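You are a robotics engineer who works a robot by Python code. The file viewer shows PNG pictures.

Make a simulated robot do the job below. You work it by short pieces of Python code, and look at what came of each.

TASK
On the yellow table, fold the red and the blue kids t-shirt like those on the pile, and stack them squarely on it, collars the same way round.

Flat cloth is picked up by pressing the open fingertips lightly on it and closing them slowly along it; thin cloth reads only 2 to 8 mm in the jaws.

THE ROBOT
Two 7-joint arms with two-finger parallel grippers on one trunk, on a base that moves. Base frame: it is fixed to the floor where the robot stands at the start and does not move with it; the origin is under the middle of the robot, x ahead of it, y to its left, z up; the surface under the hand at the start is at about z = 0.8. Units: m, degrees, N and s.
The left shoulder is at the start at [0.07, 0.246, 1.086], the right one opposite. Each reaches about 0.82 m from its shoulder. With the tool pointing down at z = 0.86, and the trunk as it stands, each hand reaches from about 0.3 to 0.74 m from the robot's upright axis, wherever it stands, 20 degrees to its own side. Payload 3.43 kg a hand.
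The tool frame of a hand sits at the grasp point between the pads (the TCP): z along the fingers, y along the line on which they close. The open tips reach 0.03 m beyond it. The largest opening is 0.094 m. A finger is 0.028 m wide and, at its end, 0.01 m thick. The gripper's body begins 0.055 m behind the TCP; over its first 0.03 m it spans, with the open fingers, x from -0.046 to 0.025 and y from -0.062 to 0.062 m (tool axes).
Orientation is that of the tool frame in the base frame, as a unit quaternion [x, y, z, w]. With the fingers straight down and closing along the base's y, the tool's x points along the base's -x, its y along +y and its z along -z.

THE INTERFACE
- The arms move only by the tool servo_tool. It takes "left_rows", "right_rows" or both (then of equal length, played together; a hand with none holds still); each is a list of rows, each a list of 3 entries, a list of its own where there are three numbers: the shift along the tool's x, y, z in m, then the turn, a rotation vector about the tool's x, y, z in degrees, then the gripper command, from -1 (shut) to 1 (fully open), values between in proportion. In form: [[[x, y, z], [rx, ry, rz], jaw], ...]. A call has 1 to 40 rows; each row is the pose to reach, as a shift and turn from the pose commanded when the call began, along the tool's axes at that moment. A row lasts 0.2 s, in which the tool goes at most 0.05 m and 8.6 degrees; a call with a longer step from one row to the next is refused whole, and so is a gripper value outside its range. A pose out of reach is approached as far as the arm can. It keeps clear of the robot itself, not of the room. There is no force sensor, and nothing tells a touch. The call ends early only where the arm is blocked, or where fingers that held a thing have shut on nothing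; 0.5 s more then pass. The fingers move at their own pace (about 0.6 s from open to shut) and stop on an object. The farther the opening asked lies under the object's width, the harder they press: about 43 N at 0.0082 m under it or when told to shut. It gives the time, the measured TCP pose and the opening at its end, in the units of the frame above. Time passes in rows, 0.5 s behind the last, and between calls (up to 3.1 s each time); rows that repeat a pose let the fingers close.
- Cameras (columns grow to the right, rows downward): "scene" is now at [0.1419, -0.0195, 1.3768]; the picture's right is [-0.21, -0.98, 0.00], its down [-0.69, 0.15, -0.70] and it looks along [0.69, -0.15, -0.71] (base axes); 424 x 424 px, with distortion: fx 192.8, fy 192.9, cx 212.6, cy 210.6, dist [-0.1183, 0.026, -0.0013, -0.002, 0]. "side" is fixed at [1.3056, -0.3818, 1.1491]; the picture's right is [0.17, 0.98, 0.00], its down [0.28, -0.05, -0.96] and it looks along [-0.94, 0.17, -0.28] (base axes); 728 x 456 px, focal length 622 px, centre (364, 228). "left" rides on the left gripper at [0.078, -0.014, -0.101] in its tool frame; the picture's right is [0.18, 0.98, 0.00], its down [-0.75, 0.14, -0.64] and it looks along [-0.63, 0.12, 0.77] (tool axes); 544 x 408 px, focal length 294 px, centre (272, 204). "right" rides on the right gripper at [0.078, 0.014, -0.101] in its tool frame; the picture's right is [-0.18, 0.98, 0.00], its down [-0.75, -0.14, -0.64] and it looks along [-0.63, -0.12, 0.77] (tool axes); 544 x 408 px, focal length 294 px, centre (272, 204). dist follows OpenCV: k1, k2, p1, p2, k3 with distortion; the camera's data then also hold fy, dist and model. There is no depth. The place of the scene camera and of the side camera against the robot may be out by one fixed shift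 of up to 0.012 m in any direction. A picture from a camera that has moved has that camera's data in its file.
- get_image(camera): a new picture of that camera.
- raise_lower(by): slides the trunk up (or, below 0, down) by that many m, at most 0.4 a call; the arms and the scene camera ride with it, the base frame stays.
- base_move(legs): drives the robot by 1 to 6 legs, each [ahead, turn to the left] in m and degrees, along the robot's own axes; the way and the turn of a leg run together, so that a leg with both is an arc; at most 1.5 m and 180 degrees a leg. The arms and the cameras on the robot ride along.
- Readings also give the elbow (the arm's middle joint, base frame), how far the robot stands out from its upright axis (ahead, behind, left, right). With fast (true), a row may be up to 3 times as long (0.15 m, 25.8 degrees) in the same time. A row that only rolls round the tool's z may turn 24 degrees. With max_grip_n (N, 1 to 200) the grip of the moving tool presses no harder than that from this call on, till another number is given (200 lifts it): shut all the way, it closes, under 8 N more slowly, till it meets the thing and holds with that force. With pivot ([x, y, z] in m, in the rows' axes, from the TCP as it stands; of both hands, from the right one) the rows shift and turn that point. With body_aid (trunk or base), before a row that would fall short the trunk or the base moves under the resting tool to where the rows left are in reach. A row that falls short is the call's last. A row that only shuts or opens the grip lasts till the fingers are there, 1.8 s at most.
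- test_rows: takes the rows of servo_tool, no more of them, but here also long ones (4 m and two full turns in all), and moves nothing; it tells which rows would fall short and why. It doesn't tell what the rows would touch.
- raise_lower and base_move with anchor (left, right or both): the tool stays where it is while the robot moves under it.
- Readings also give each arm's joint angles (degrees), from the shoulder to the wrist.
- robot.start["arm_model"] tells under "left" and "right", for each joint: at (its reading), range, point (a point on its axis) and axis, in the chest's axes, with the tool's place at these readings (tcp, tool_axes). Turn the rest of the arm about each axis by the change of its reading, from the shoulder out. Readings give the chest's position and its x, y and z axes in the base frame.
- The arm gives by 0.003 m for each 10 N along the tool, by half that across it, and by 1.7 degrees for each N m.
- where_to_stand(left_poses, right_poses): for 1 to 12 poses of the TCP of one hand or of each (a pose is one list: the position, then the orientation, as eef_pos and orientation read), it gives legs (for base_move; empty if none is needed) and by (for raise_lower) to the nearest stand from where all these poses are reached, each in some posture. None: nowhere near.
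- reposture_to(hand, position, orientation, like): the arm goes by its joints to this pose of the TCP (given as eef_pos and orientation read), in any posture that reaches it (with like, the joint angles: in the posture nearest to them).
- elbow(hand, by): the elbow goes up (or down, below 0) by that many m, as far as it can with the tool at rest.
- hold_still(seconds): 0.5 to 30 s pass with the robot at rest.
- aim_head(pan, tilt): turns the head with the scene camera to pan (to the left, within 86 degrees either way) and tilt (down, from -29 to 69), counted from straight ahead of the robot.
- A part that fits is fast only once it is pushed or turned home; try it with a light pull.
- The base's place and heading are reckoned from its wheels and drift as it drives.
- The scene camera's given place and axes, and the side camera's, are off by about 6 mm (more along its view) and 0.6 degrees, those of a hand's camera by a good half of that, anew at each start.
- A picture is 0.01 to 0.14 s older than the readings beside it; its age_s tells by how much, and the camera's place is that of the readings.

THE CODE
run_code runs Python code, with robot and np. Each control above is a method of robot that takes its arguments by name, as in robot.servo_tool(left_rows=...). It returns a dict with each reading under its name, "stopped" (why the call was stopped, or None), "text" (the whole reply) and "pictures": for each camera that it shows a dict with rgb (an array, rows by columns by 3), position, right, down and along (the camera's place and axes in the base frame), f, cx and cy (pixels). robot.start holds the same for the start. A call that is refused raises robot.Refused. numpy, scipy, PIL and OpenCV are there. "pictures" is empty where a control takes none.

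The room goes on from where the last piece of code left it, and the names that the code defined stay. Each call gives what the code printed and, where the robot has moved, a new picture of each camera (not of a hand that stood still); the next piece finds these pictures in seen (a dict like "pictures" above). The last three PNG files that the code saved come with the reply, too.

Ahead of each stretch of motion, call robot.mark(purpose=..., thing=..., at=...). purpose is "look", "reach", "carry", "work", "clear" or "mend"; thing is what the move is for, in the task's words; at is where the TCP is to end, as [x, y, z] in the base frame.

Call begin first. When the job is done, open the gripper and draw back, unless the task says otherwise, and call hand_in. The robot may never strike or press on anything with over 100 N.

Request:
begin()

```text
The code runs in /workdir/runs/start0.
time_s: 0.0
left_eef_pos: [0.3554, 0.0538, 1.1184]
left_orientation: [0.0, 1.0, 0.0, 0.002]
left_width: 0.094
left_joint angles: [144.0, 30.0, 73.7, 109.7, 103.0, 107.2, -142.1]
left_elbow: [0.232, 0.366, 1.296]
right_eef_pos: [0.4305, -0.3406, 1.0805]
right_orientation: [-0.001, 1.0, -0.001, 0.003]
right_width: 0.094
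right_joint angles: [169.6, -15.4, -26.0, 108.4, 43.3, -82.5, -7.5]
right_elbow: [0.147, -0.182, 1.359]
trunk travel left (down, up): [-0.666, 0.174]
robot x, y, heading: [-0.0016, 0.0025, 0.0]
stands out: [0.48, 0.27, 0.43, 0.4]
chest position: [0.0001, -0.0, 1.0861]
chest axes: [[1.0, 0.0, -0.0001], [0.0, 1.0, 0.0], [0.0001, 0.0, 1.0]]
head pan, tilt: [-12.0, 45.2]
at 0 s; pictures: scene, right, left, side
```

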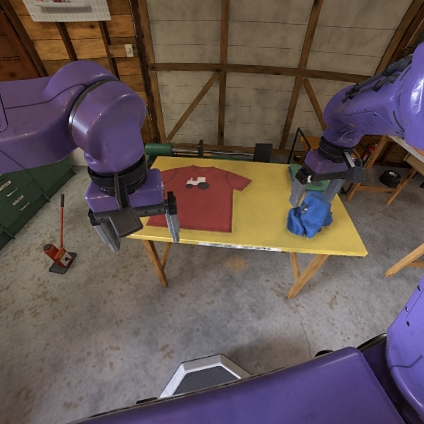

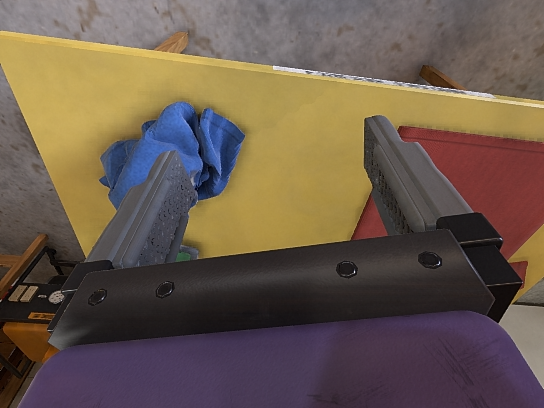

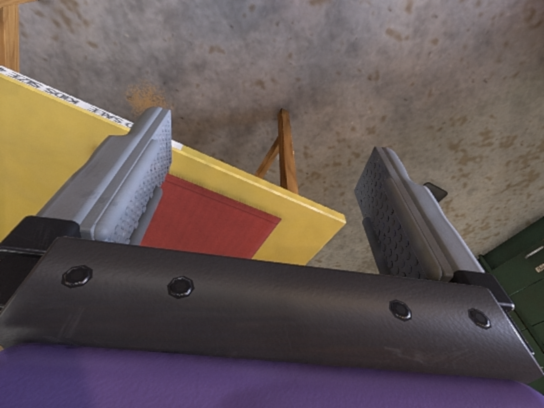

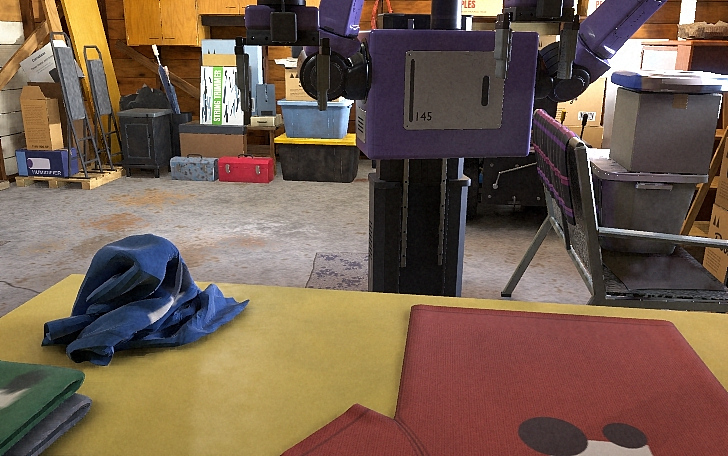

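```python
import cv2, json
from PIL import Image
P=robot.start["pictures"]
for k,v in P.items():
    print(k,{a:(b if a!='rgb' else b.shape) for a,b in v.items()})
print(robot.start["arm_model"])
print([k for k in robot.start])
im=P['scene']['rgb']
Image.fromarray(im[130:290,120:380]).resize((1300,800),Image.LANCZOS).save('a.png')
Image.fromarray(P['side']['rgb']).resize((1456,912),Image.LANCZOS).save('b.png')
```

```text
scene {'position': array([ 0.1419, -0.0195,  1.3768]), 'right': array([-0.2078, -0.9782,  0.    ]), 'down': array([-0.694 ,  0.1475, -0.7047]), 'along': array([ 0.6893, -0.1465, -0.7095]), 'f': 192.8, 'cx': 212.6, 'cy': 210.6, 'fy': 192.9, 'dist': array([-0.1183,  0.026 , -0.0013, -0.002 ,  0.    ]), 'model': 'radial', 'age_s': 0.027, 'rgb': (424, 424, 3)}
right {'position': array([ 0.3533, -0.3265,  1.1809]), 'right': array([ 1.826e-01,  9.832e-01, -2.000e-04]), 'down': array([ 0.7503, -0.1392,  0.6463]), 'along': array([ 0.6354, -0.1182, -0.7631]), 'f': 293.5, 'cx': 272.0, 'cy': 204.0, 'age_s': 0.025, 'rgb': (408, 544, 3)}
left {'position': array([0.2778, 0.0387, 1.2197]), 'right': array([-0.1838,  0.9829, -0.001 ]), 'down': array([0.7512, 0.1411, 0.6449]), 'along': array([ 0.6341,  0.1178, -0.7643]), 'f': 293.5, 'cx': 272.0, 'cy': 204.0, 'age_s': 0.03, 'rgb': (408, 544, 3)}
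side {'position': array([ 1.3056, -0.3818,  1.1491]), 'right': array([0.1736, 0.9848, 0.    ]), 'down': array([ 0.2806, -0.0494, -0.9586]), 'along': array([-0.944 ,  0.1664, -0.2849]), 'f': 622.0, 'cx': 364.0, 'cy': 228.0, 'age_s': 0.083, 'rgb': (456, 728, 3)}
{'left': {'at': [144.0, 30.0, 73.68, 109.74, 102.96, 107.25, -142.09], 'range': [[-66.0, 170.0], [-23.0, 147.0], [-147.0, 147.0], [2.0, 144.0], [-164.0, 164.0], [-164.0, 164.0], [-172.0, 172.0]], 'point': [[0.0699, 0.1771, 0.0001], [0.0699, 0.2463, 0.0001], [0.1141, 0.2897, 0.0609], [0.2324, 0.3664, 0.2096], [0.2846, 0.2702, 0.2285], [0.3545, 0.0539, 0.2224], [0.3547, 0.0539, 0.1674]], 'axis': [[0.0, -1.0, 0.0], [-0.8091, 0.0, 0.5877], [-0.509, -0.4999, -0.7007], [0.6939, 0.2434, -0.6777], [-0.3075, 0.9512, 0.0268], [0.5304, 0.6832, 0.502], [-0.0034, 0.0, 1.0]], 'slides': [False, False, False, False, False, False, False], 'tcp': [0.3552, 0.0539, 0.0324], 'tool_axes': [[-1.0, 0.0001, -0.0034], [0.0001, 1.0, 0.0], [0.0034, 0.0, -1.0]]}, 'right': {'at': [169.63, -15.38, -25.98, 108.37, 43.28, -82.48, -7.51], 'range': [[-66.0, 170.0], [-23.0, 147.0], [-147.0, 147.0], [2.0, 144.0], [-164.0, 164.0], [-164.0, 164.0], [-172.0, 172.0]], 'point': [[0.0699, -0.177, 0.0001], [0.0699, -0.2463, 0.0001], [0.0849, -0.2232, 0.0825], [0.1469, -0.182, 0.2733], [0.2464, -0.2303, 0.2628], [0.4293, -0.3405, 0.1845], [0.4296, -0.3405, 0.1295]], 'axis': [[0.0, -1.0, 0.0], [0.9837, 0.0, -0.1799], [0.1734, 0.2652, 0.9485], [0.388, 0.8668, -0.3133], [0.8044, -0.4844, -0.3438], [-0.1093, -0.8591, -0.4999], [0.005, -0.0009, -1.0]], 'slides': [False, False, False, False, False, False, False], 'tcp': [0.4303, -0.3407, -0.0054], 'tool_axes': [[-1.0, -0.0016, -0.005], [-0.0016, 1.0, -0.0009], [0.005, -0.0009, -1.0]]}}
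['stopped', 'text', 'time_s', 'left_eef_pos', 'left_orientation', 'left_width', 'left_joint angles', 'left_elbow', 'right_eef_pos', 'right_orientation', 'right_width', 'right_joint angles', 'right_elbow', 'trunk travel left (down, up)', 'robot x, y, heading', 'stands out', 'chest position', 'chest axes', 'head pan, tilt', 'pictures', 'arm_model']
at 0 s; pictures: a.png, b.png
```

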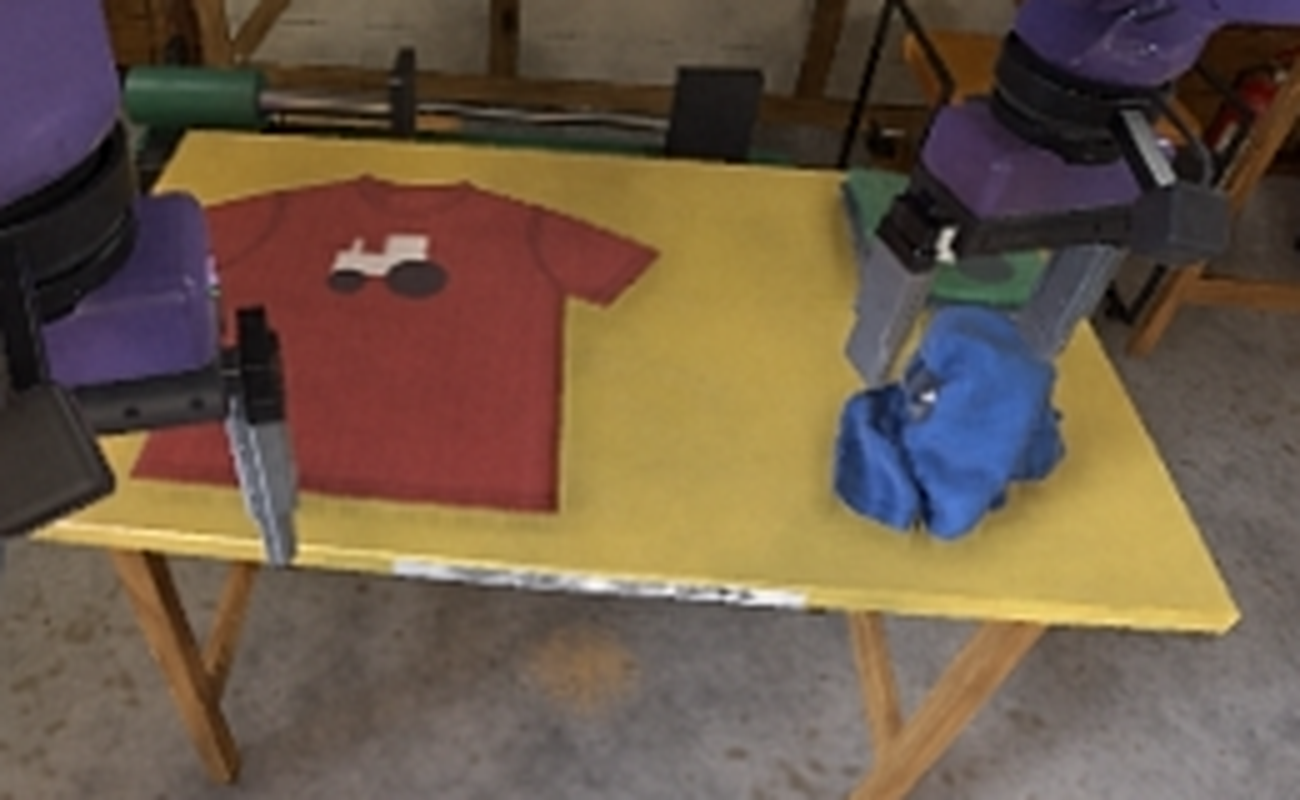

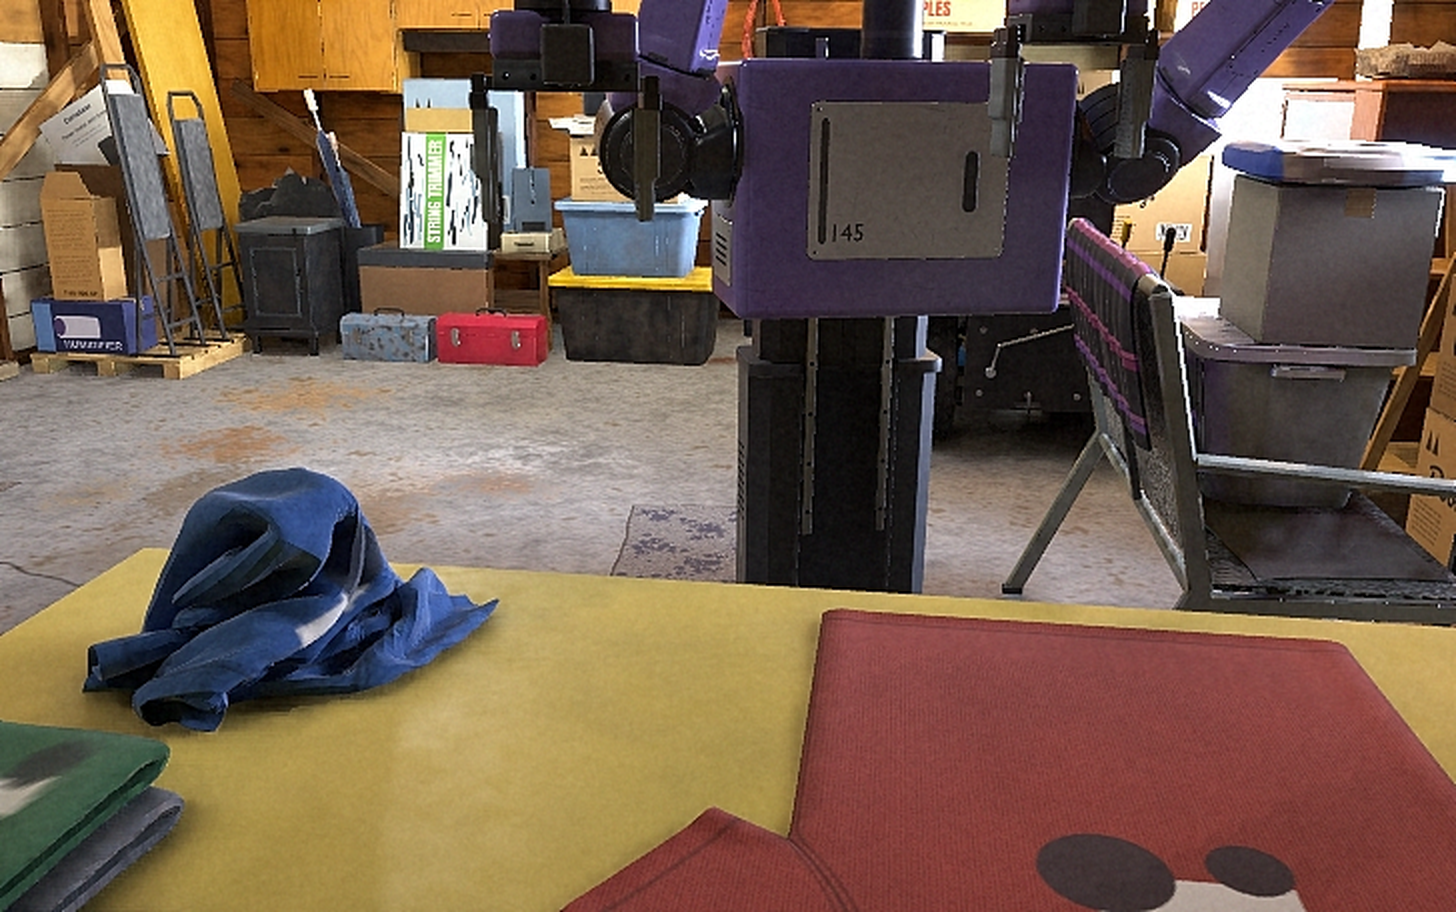

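```python
from scipy.spatial.transform import Rotation as Rot
def ray(c,u,v):
    x=(u-c['cx'])/c['f']; y=(v-c['cy'])/c.get('fy',c['f'])
    if 'dist' in c and c['dist'] is not None:
        K=np.array([[c['f'],0,c['cx']],[0,c.get('fy',c['f']),c['cy']],[0,0,1]])
        p=cv2.undistortPointsIter(np.array([[[u,v]]],float),K,np.array(c['dist'],float),None,None,(cv2.TERM_CRITERIA_COUNT|cv2.TERM_CRITERIA_EPS,100,1e-9))
        x,y=p[0,0]
    d=x*c['right']+y*c['down']+c['along']
    return np.array(c['position']),d/np.linalg.norm(d)
def onz(c,u,v,z):
    o,d=ray(c,u,v); return o+d*(z-o[2])/d[2]
def proj(c,p):
    p=np.asarray(p,float)-c['position']
    Z=p@c['along']; x=p@c['right']/Z; y=p@c['down']/Z
    if 'dist' in c and c['dist'] is not None:
        k1,k2,p1,p2,k3=c['dist']; r2=x*x+y*y; s=1+k1*r2+k2*r2*r2+k3*r2**3
        x,y=x*s+2*p1*x*y+p2*(r2+2*x*x), y*s+p1*(r2+2*y*y)+2*p2*x*y
    u=x*c['f']+c['cx']; v=y*c.get('fy',c['f'])+c['cy']
    u=np.where(Z>0.01,u,-1e4)
    return np.stack([u,v],-1)
def tri(obs):
    A=np.zeros((3,3));b=np.zeros(3);R=[]
    for c,u,v in obs:
        o,d=ray(c,u,v);M=np.eye(3)-np.outer(d,d);A+=M;b+=M@o;R.append((o,M))
    p=np.linalg.solve(A,b)
    return p,[round(float(np.linalg.norm(M@(p-o))),4) for o,M in R]
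def top(c,z,xr=(0.35,1.15),yr=(-0.85,0.45),s=1000,grid=0.1):
    xs=np.arange(xr[1],xr[0],-1/s); ys=np.arange(yr[1],yr[0],-1/s)
    X,Y=np.meshgrid(xs,ys,indexing='ij')
    uv=proj(c,np.stack([X,Y,np.full_like(X,z)],-1)).astype(np.float32)
    im=cv2.remap(np.ascontiguousarray(c['rgb']),uv[...,0],uv[...,1],cv2.INTER_CUBIC)
    if grid:
        ov=im.copy()
        for x in np.arange(np.ceil(xr[0]/grid)*grid,xr[1],grid):
            r=int(round((xr[1]-x)*s)); cv2.line(ov,(0,r),(im.shape[1],r),(255,255,255),1); cv2.putText(im,'%.2f'%x,(2,r-3),0,0.45,(0,255,255),1);cv2.putText(ov,'%.2f'%x,(2,r-3),0,0.45,(0,255,255),1)
        for y in np.arange(np.ceil(yr[0]/grid)*grid,yr[1],grid):
            r=int(round((yr[1]-y)*s)); cv2.line(ov,(r,0),(r,im.shape[0]),(255,255,255),1); cv2.putText(im,'%.2f'%y,(r+2,12),0,0.45,(0,255,255),1);cv2.putText(ov,'%.2f'%y,(r+2,12),0,0.45,(0,255,255),1)
        im=cv2.addWeighted(im,0.7,ov,0.3,0)
    return im
def save(im,n): Image.fromarray(im).save(n)
def crop(c,u0,v0,u1,v1,k,n):
    im=cv2.resize(np.ascontiguousarray(c['rgb'][v0:v1,u0:u1]),None,fx=k,fy=k,interpolation=cv2.INTER_CUBIC); save(im,n); return im
# hem corners
print(tri([(P['scene'],120+558/5-.5,130+512/5-.5),(P['side'],412,305),(P['right'],399,126)]))
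print(tri([(P['scene'],120+131/5-.5,130+477/5-.5),(P['side'],671,322),(P['left'],281,219)]))
print(tri([(P['scene'],120+566/5-.5,130+295/5-.5),(P['side'],395,418)]))
print(tri([(P['scene'],120+609/5-.5,130+306/5-.5),(P['side'],357,404)]))
print(tri([(P['scene'],120+1238/5-.5,130+615/5-.5),(P['side'],71,274)]))
save(top(P['scene'],0.8),'a.png'); save(top(P['side'],0.8),'b.png'); save(top(P['right'],0.8),'c.png')
```

```text
(array([ 0.56160603, -0.18489623,  0.81180502]), [0.0066, 0.002, 0.0064])
(array([0.66008228, 0.12980782, 0.80978401]), [0.0083, 0.0014, 0.0071])
(array([ 0.81205905, -0.26168009,  0.81255203]), [0.0036, 0.0036])
(array([ 0.78623493, -0.29433013,  0.81486412]), [0.0028, 0.0028])
(array([ 0.36468521, -0.65817528,  0.80971797]), [0.0084, 0.0084])
at 0 s; pictures: a.png, b.png, c.png
```

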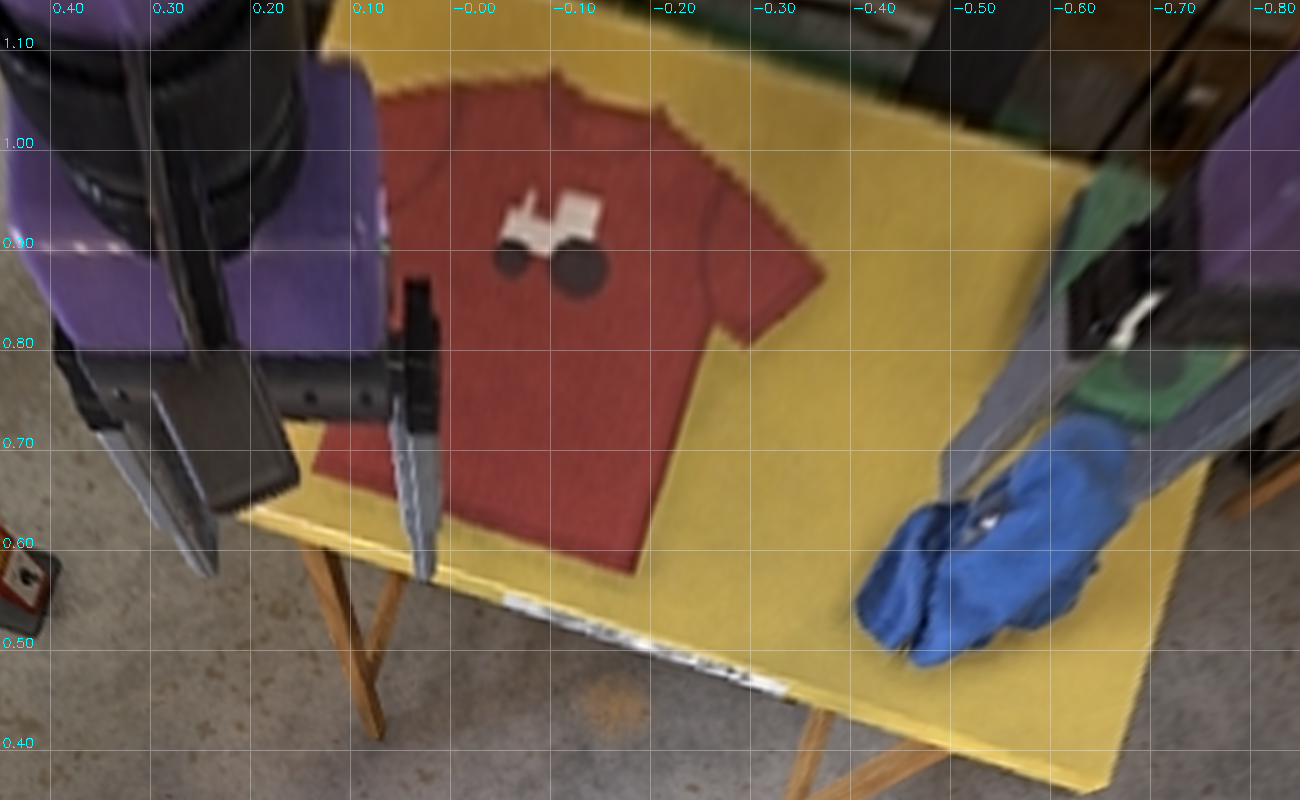

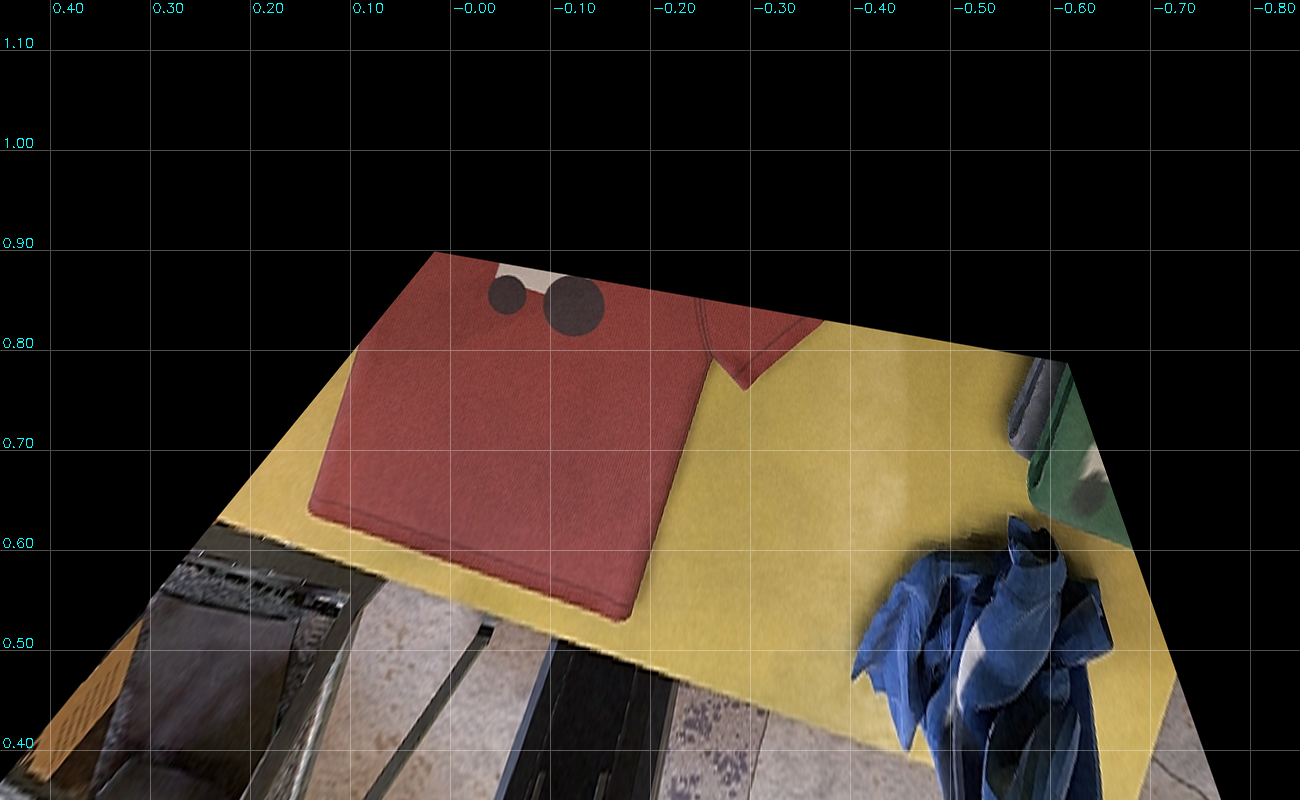

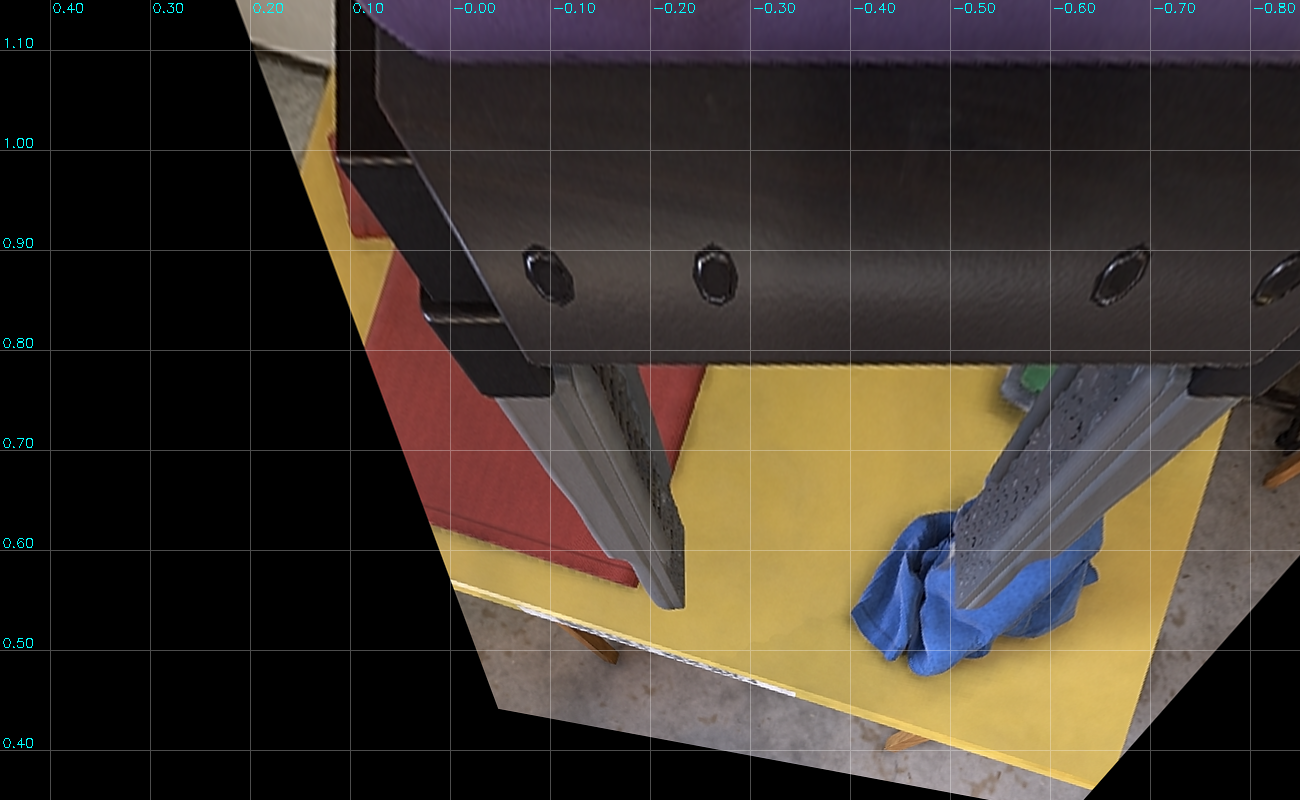

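```python
crop(P['side'],0,330,160,456,7,'a.png'); crop(P['side'],30,220,260,380,5,'b.png'); crop(P['scene'],275,145,355,245,10,'c.png')
```

```text
at 0 s; pictures: a.png, b.png, c.png
```

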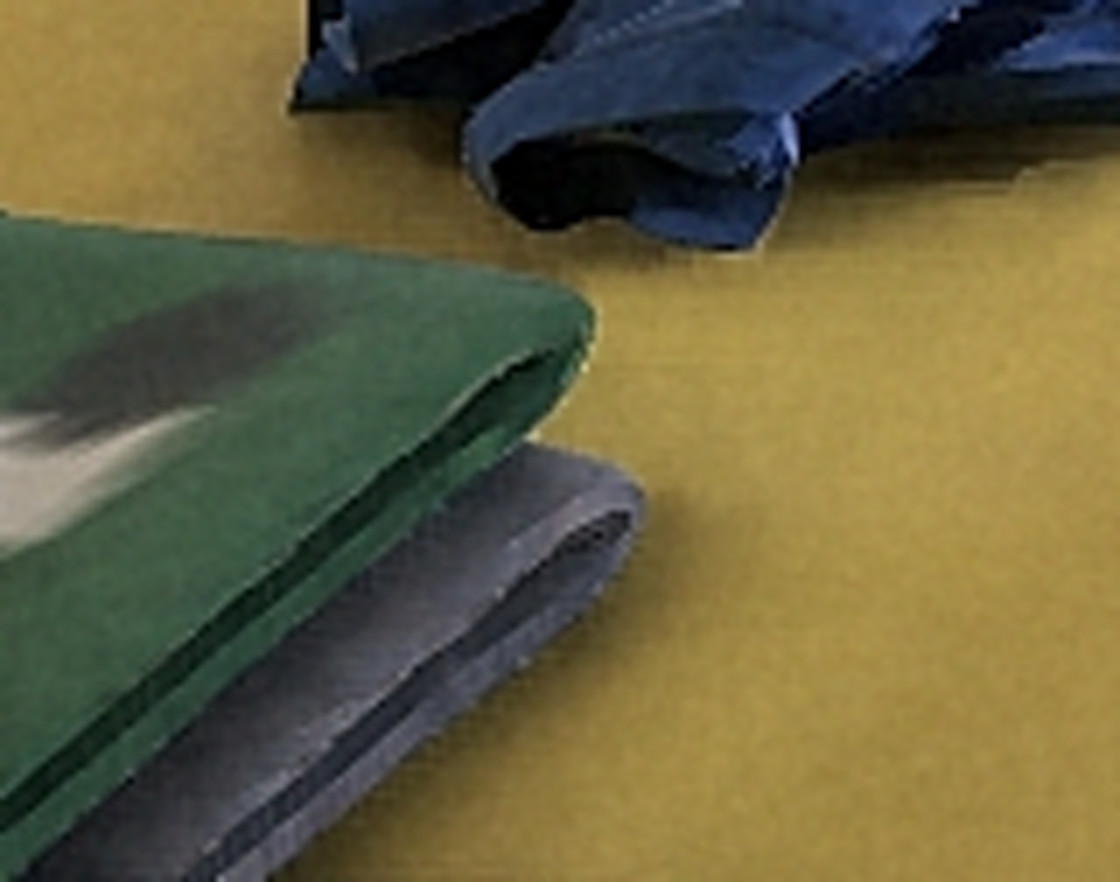

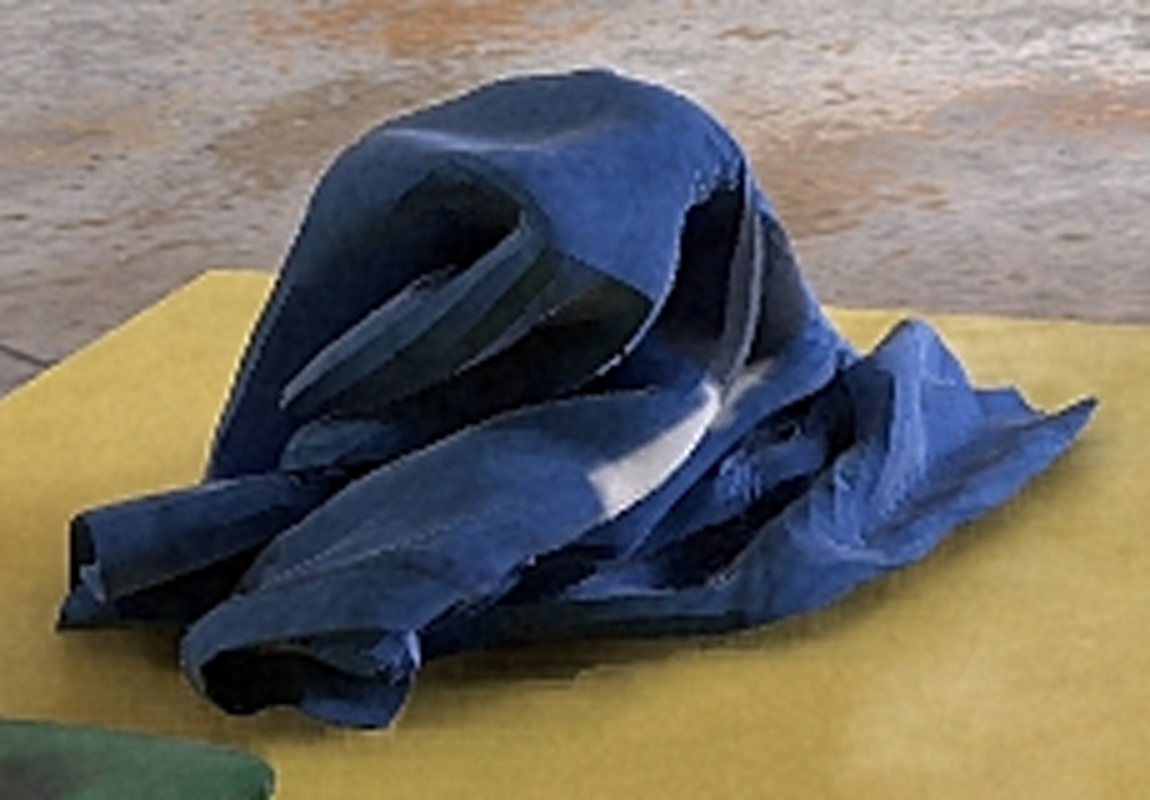

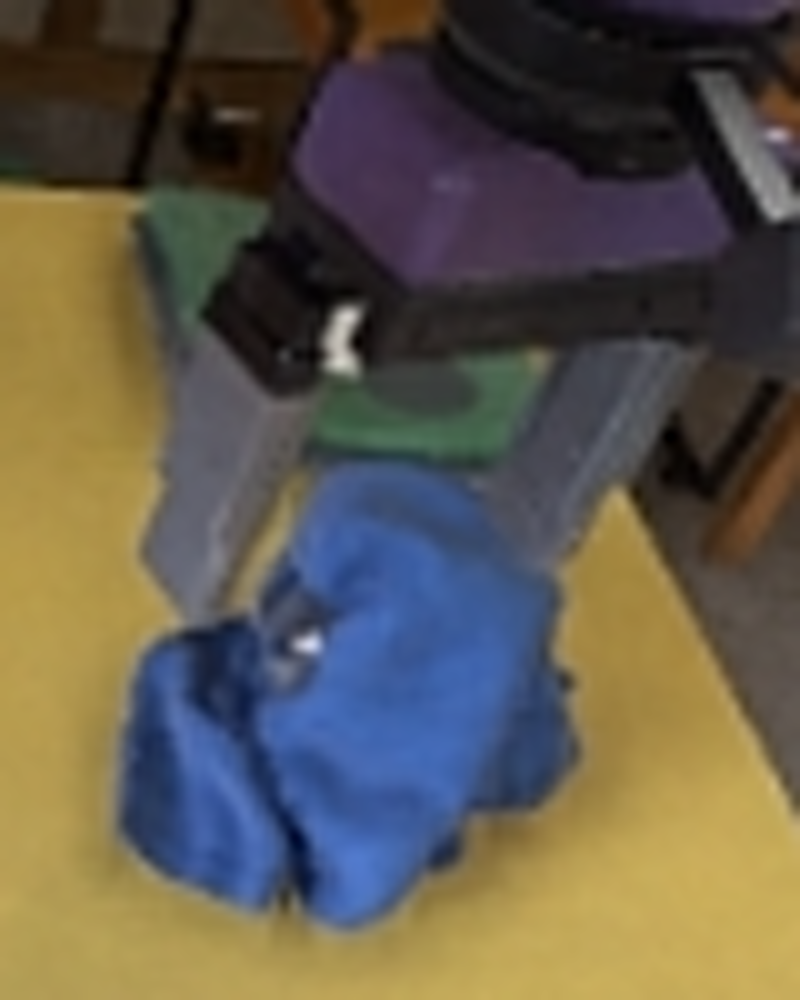

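```python
th=np.radians(-16.8); U=np.array([np.cos(th),np.sin(th),0]); V=np.array([-np.sin(th),np.cos(th),0]); Z=np.array([0,0,1.])
def uv(p): p=np.asarray(p); return np.round([p@U,p@V,p[2]],4)
def W(u,v,z): return u*U+v*V+z*Z
S=P['scene']
for n,(a,b) in dict(nr=(1238,615),nl=(30,533),fl=(188,131),fr=(840,172),r2=(1090,320),hemR=(558,512),hemL=(131,477),pitR=(566,295),slv1=(609,306),slv2=(660,253),neckR=(470,181),neckL=(368,175),shR=(545,209),shL=(282,192)).items():
    print(n,uv(onz(S,120+a/5-.5,130+b/5-.5,0.81)))
print('left corner',uv(onz(P['left'],346,216,0.81)), 'hemL',uv(onz(P['left'],281,219,0.81)),'hemR',uv(onz(P['right'],399,126,0.81)))
print('footL',uv(onz(S,165,286,0)),uv(onz(P['left'],283,110,0)),'footR',uv(onz(S,290,297,0)),uv(onz(P['right'],182,33,0)), uv(onz(P['right'],425,67,0)))
for z in (0.2,0.3): print('base',z,[np.round(onz(S,a,b,z),3) for a,b in [(181,363),(221,354),(250,374),(160,397)]])
crop(S,100,200,380,424,4,'a.png')
```

```text
nr [ 0.5337 -0.513   0.81  ]
nl [0.5409 0.3827 0.81  ]
fl [1.1307 0.4347 0.81  ]
fr [ 1.1076 -0.3213  0.81  ]
r2 [ 0.8679 -0.5218  0.81  ]
hemR [ 0.5963 -0.009   0.81  ]
hemL [0.6019 0.3232 0.81  ]
pitR [ 0.8559 -0.0123  0.81  ]
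slv1 [ 0.8431 -0.0524  0.81  ]
slv2 [ 0.931  -0.1052  0.81  ]
neckR [1.045  0.0932 0.81  ]
neckL [1.0482 0.2056 0.81  ]
shR [0.9979 0.0107 0.81  ]
shL [1.0077 0.2927 0.81  ]
left corner [0.5238 0.4139 0.81  ] hemL [0.5873 0.3085 0.81  ] hemR [ 0.5887 -0.0207  0.81  ]
footL [ 0.6927  0.4207 -0.    ] [0.68   0.3894 0.    ] footR [ 0.6776 -0.4924  0.    ] [ 0.6751 -0.5037  0.    ] [0.6892 0.3991 0.    ]
base 0.2 [array([0.259, 0.117, 0.2  ]), array([ 0.258, -0.09 ,  0.2  ]), array([ 0.14 , -0.209,  0.2  ]), array([0.14 , 0.229, 0.2  ])]
base 0.3 [array([0.249, 0.105, 0.3  ]), array([ 0.248, -0.084,  0.3  ]), array([ 0.14 , -0.192,  0.3  ]), array([0.14 , 0.207, 0.3  ])]
at 0 s; pictures: a.png
```

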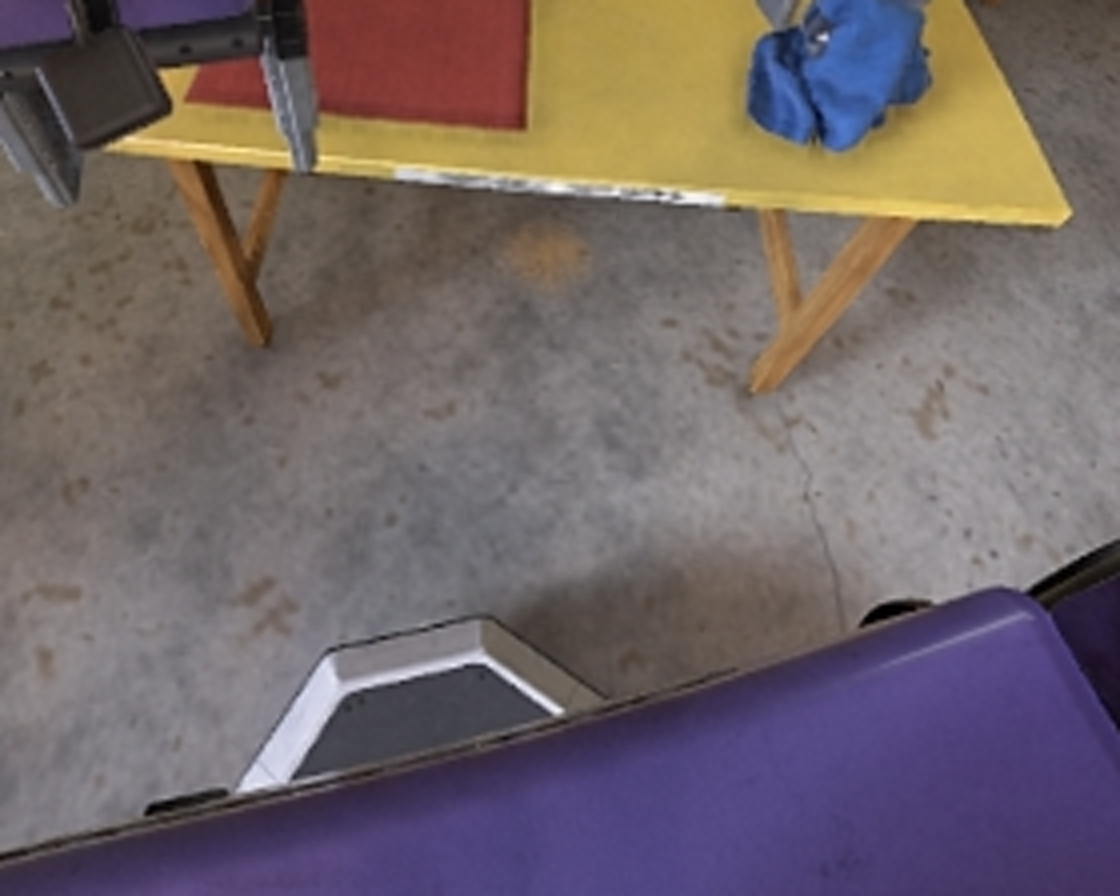

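```python
robot.mark(purpose="reach",thing="red kids t-shirt",at=[0.70,-0.05,1.118])
r=robot.base_move(legs=[[0.345,0],[0,-16.8]])
print(r['text'])
r=robot.aim_head(pan=-8,tilt=58)
print(r['text'])
```

```text
time_s: 3.6
left_eef_pos: [0.6996, -0.0466, 1.1185]
left_orientation: [0.141, 0.99, 0.0, 0.002]
left_width: 0.094
left_joint angles: [144.0, 30.0, 73.7, 109.7, 102.9, 107.3, -142.2]
left_elbow: [0.669, 0.288, 1.296]
right_eef_pos: [0.6609, -0.4465, 1.0807]
right_orientation: [0.14, 0.99, 0.0, 0.003]
right_width: 0.094
right_joint angles: [169.7, -15.4, -26.0, 108.4, 43.2, -82.5, -7.5]
right_elbow: [0.433, -0.215, 1.36]
trunk travel left (down, up): [-0.666, 0.174]
robot x, y, heading: [0.3408, -0.0029, -16.2]
stands out: [0.48, 0.27, 0.43, 0.4]
chest position: [0.343, 0.0006, 1.0861]
chest axes: [[0.9603, -0.279, 0.0], [0.279, 0.9603, 0.0004], [-0.0001, -0.0004, 1.0]]
head pan, tilt: [-12.0, 45.2]
time_s: 4.8
left_eef_pos: [0.6998, -0.0464, 1.1184]
left_orientation: [0.141, 0.99, 0.0, 0.002]
left_width: 0.094
left_joint angles: [144.0, 30.0, 73.7, 109.7, 102.9, 107.3, -142.2]
left_elbow: [0.669, 0.288, 1.296]
right_eef_pos: [0.661, -0.4463, 1.0807]
right_orientation: [0.14, 0.99, 0.0, 0.003]
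right_width: 0.094
right_joint angles: [169.7, -15.4, -26.0, 108.4, 43.2, -82.5, -7.5]
right_elbow: [0.433, -0.215, 1.36]
trunk travel left (down, up): [-0.666, 0.174]
robot x, y, heading: [0.3408, -0.003, -16.2]
stands out: [0.48, 0.27, 0.43, 0.4]
chest position: [0.3432, 0.0009, 1.0861]
chest axes: [[0.9603, -0.2791, -0.0001], [0.2791, 0.9603, 0.0001], [0.0001, -0.0001, 1.0]]
head pan, tilt: [-7.9, 57.9]
at 5 s; pictures: scene, right, left, side
```

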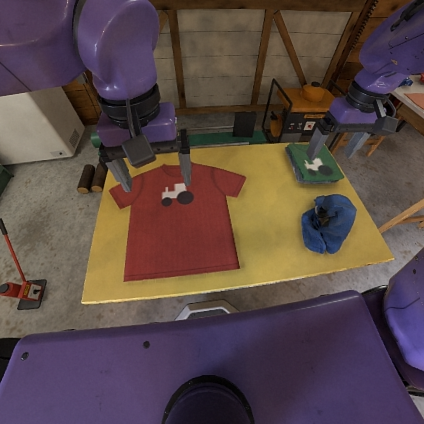

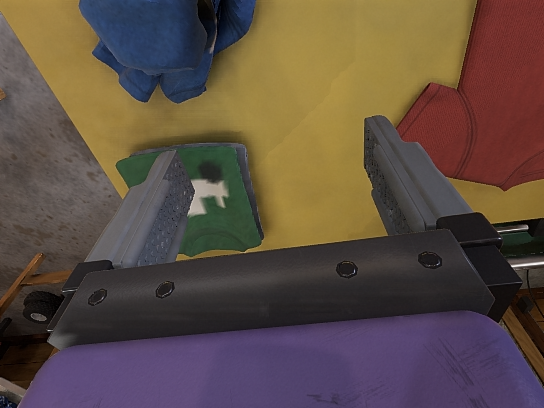

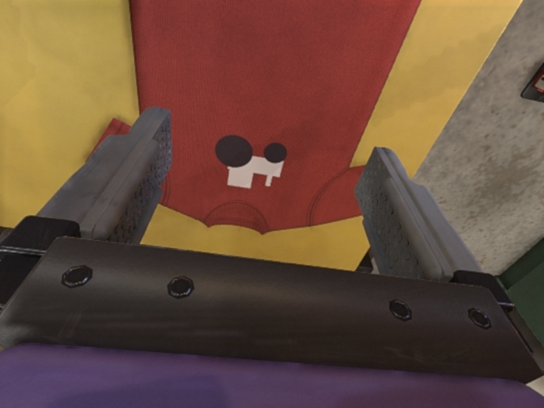

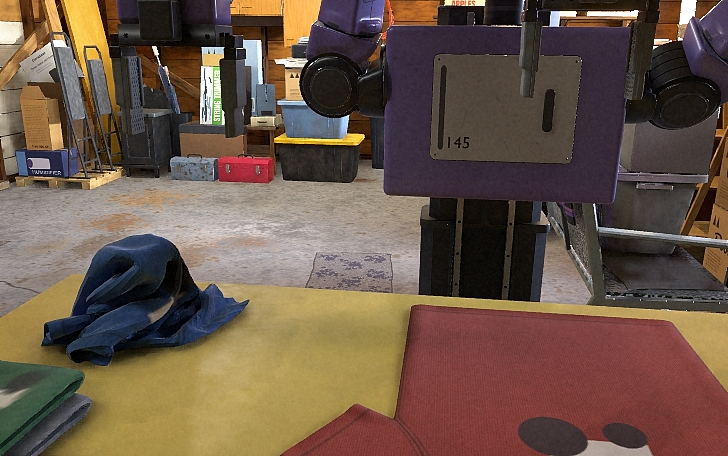

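```python
def topt(c,z,ur=(0.48,1.18),vr=(-0.58,0.48),s=1200,grid=0.05):
    xs=ur[1]-np.arange(int((ur[1]-ur[0])*s))/s; ys=vr[1]-np.arange(int((vr[1]-vr[0])*s))/s
    X,Y=np.meshgrid(xs,ys,indexing='ij')
    Pw=X[...,None]*U+Y[...,None]*V+z*Z
    q=proj(c,Pw).astype(np.float32)
    im=cv2.remap(np.ascontiguousarray(c['rgb']),q[...,0],q[...,1],cv2.INTER_CUBIC)
    if grid:
        ov=im.copy(); T=[]
        for x in np.arange(np.ceil(ur[0]/grid)*grid,ur[1],grid):
            r=int(round((ur[1]-x)*s)); cv2.line(ov,(0,r),(im.shape[1],r),(255,255,255),1); T.append(('%.2f'%x,(2,r-3)))
        for y in np.arange(np.ceil(vr[0]/grid)*grid,vr[1],grid):
            r=int(round((vr[1]-y)*s)); cv2.line(ov,(r,0),(r,im.shape[0]),(255,255,255),1); T.append(('%.2f'%y,(r+2,12)))
        im=cv2.addWeighted(im,0.8,ov,0.2,0)
        for t,p in T: cv2.putText(im,t,p,0,0.42,(0,255,255),1)
    return im
P1=dict(seen)
save(topt(seen['scene'],0.81),'a.png')
save(np.hstack([topt(seen[k],0.85,(0.78,1.14),(-0.56,-0.24),2000) for k in ('scene','right')]),'b.png')
save(topt(seen['left'],0.81),'c.png')
```

```text
at 5 s; pictures: a.png, b.png, c.png
```

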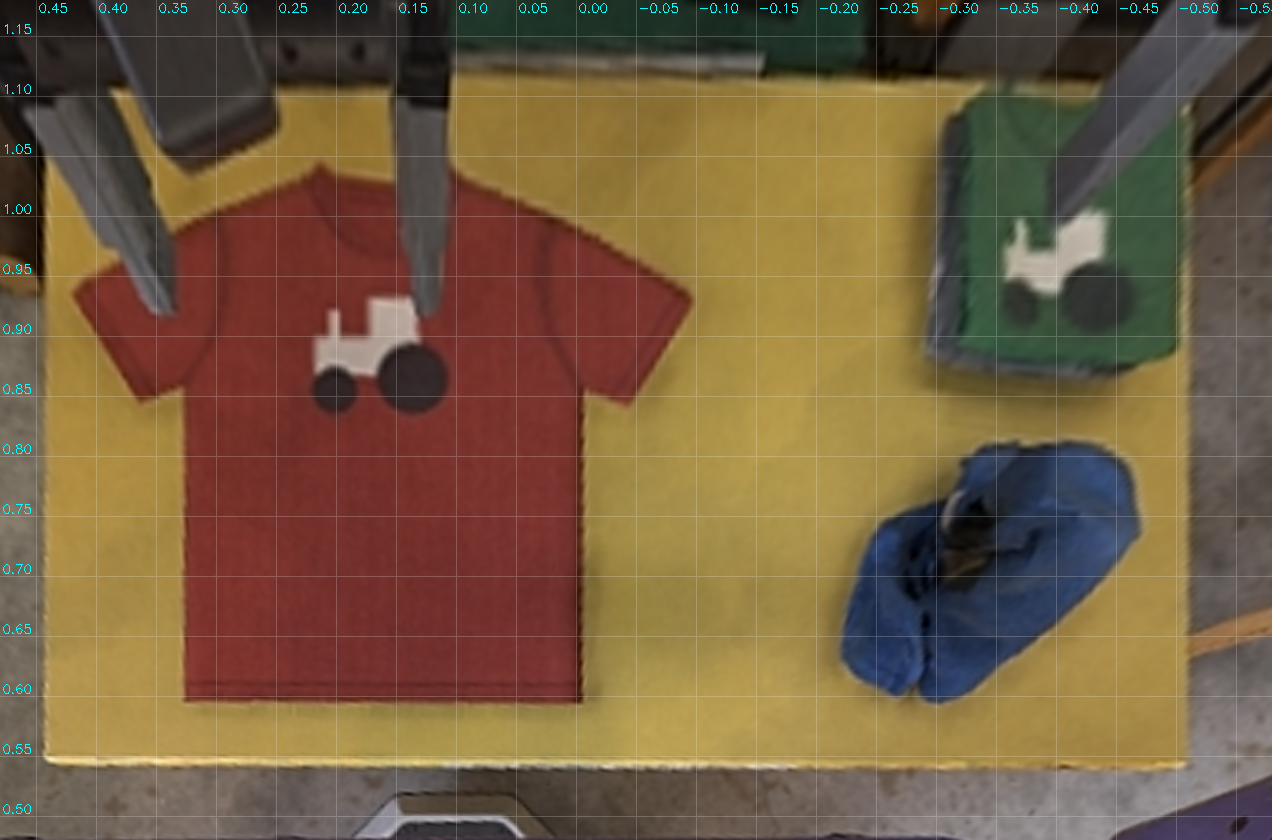

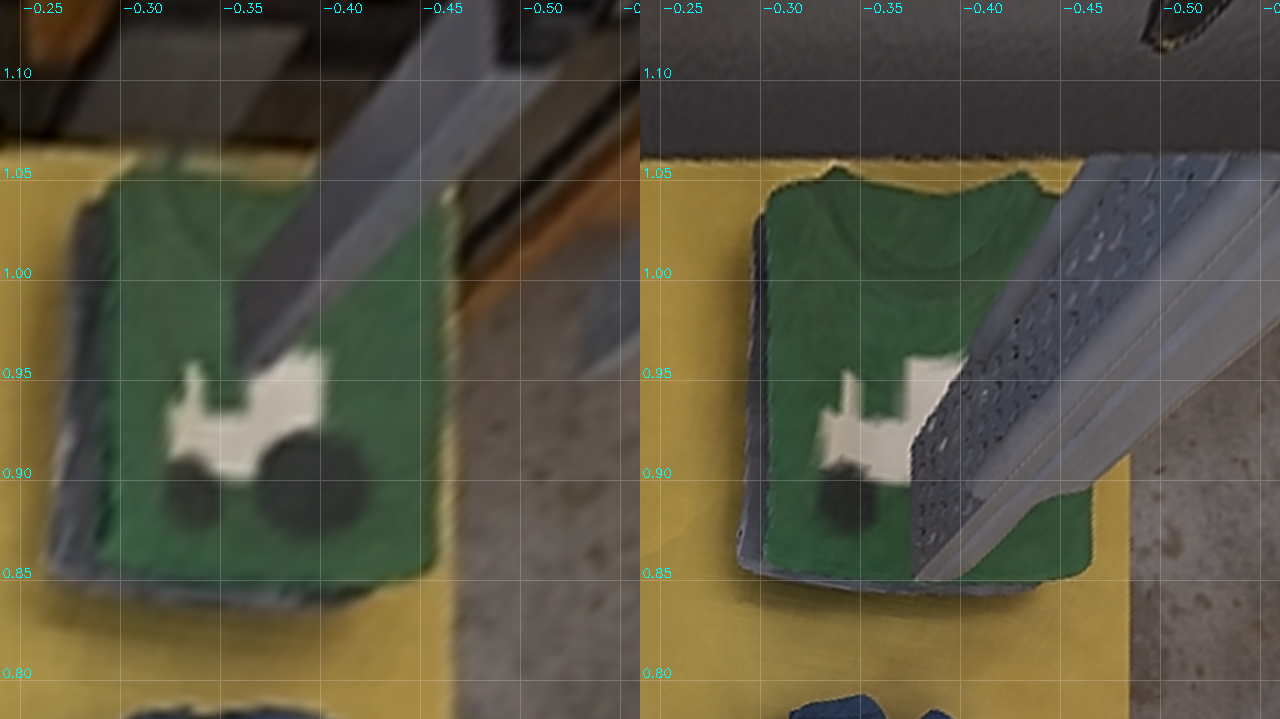

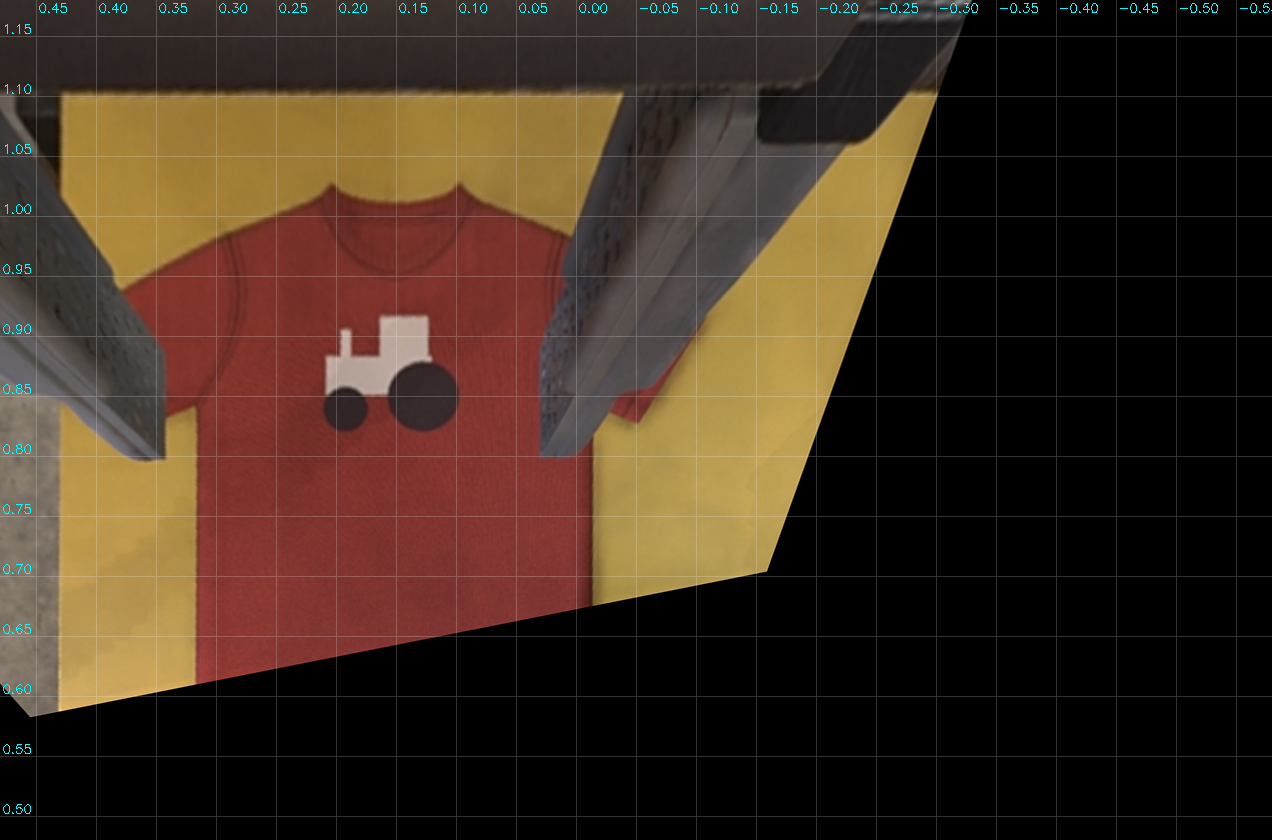

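```python
L={'hemR':(0.592,-0.015),'hemL':(0.592,0.317),'pitR':(0.848,-0.013),'pitL':(0.846,0.317),'slR1':(0.833,-0.05),'slR2':(0.92,-0.104),'slL1':(0.835,0.355),'slL2':(0.922,0.41),'nkR':(1.03,0.097),'nkL':(1.03,0.204),'wB':(0.852,0.128),'wS':(0.842,0.193),'tNR':(0.535,-0.515),'tNL':(0.535,0.432)}
pics={'s0':P['scene'],'d0':P['side'],'l0':P['left'],'r0':P['right'],'s1':P1['scene'],'l1':P1['left'],'r1':P1['right']}
vis={'s0':['hemR','hemL','pitR','slR1','slR2','nkR','nkL','wB','wS','tNR'],'d0':['hemR','hemL','pitR','slR1','wB','wS','tNR'],'l0':['hemL','tNL'],'r0':['hemR','slL1','tNR'],'s1':['hemR','hemL','pitR','pitL','slR1','slR2','slL1','slL2','nkL','wB','wS','tNR','tNL'],'l1':['pitL','slR1','nkR','nkL','wB','wS'],'r1':['pitR','slR1','nkR']}
tiles=[];info=[]
for k in vis:
    c=pics[k]
    for n in vis[k]:
        q=np.round(proj(c,W(*L[n],0.81))).astype(int)
        im=np.pad(c['rgb'],((20,20),(20,20),(0,0)))
        h=14
        q=np.clip(q,[-5,-5],[c['rgb'].shape[1]+4,c['rgb'].shape[0]+4])
        t=im[q[1]+20-h:q[1]+20+h+1,q[0]+20-h:q[0]+20+h+1]
        t=cv2.resize(t,(174,174),interpolation=cv2.INTER_CUBIC)
        cv2.drawMarker(t,(87,87),(0,255,0),0,8,1); cv2.putText(t,k+n,(2,12),0,0.45,(255,255,255),1)
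        tiles.append(t); info.append((k,n,q))
while len(tiles)%8: tiles.append(np.zeros_like(tiles[0]))
save(np.vstack([np.hstack(tiles[i:i+8]) for i in range(0,len(tiles),8)]),'a.png')
print(len(info))
```

```text
44
at 5 s; pictures: a.png
```

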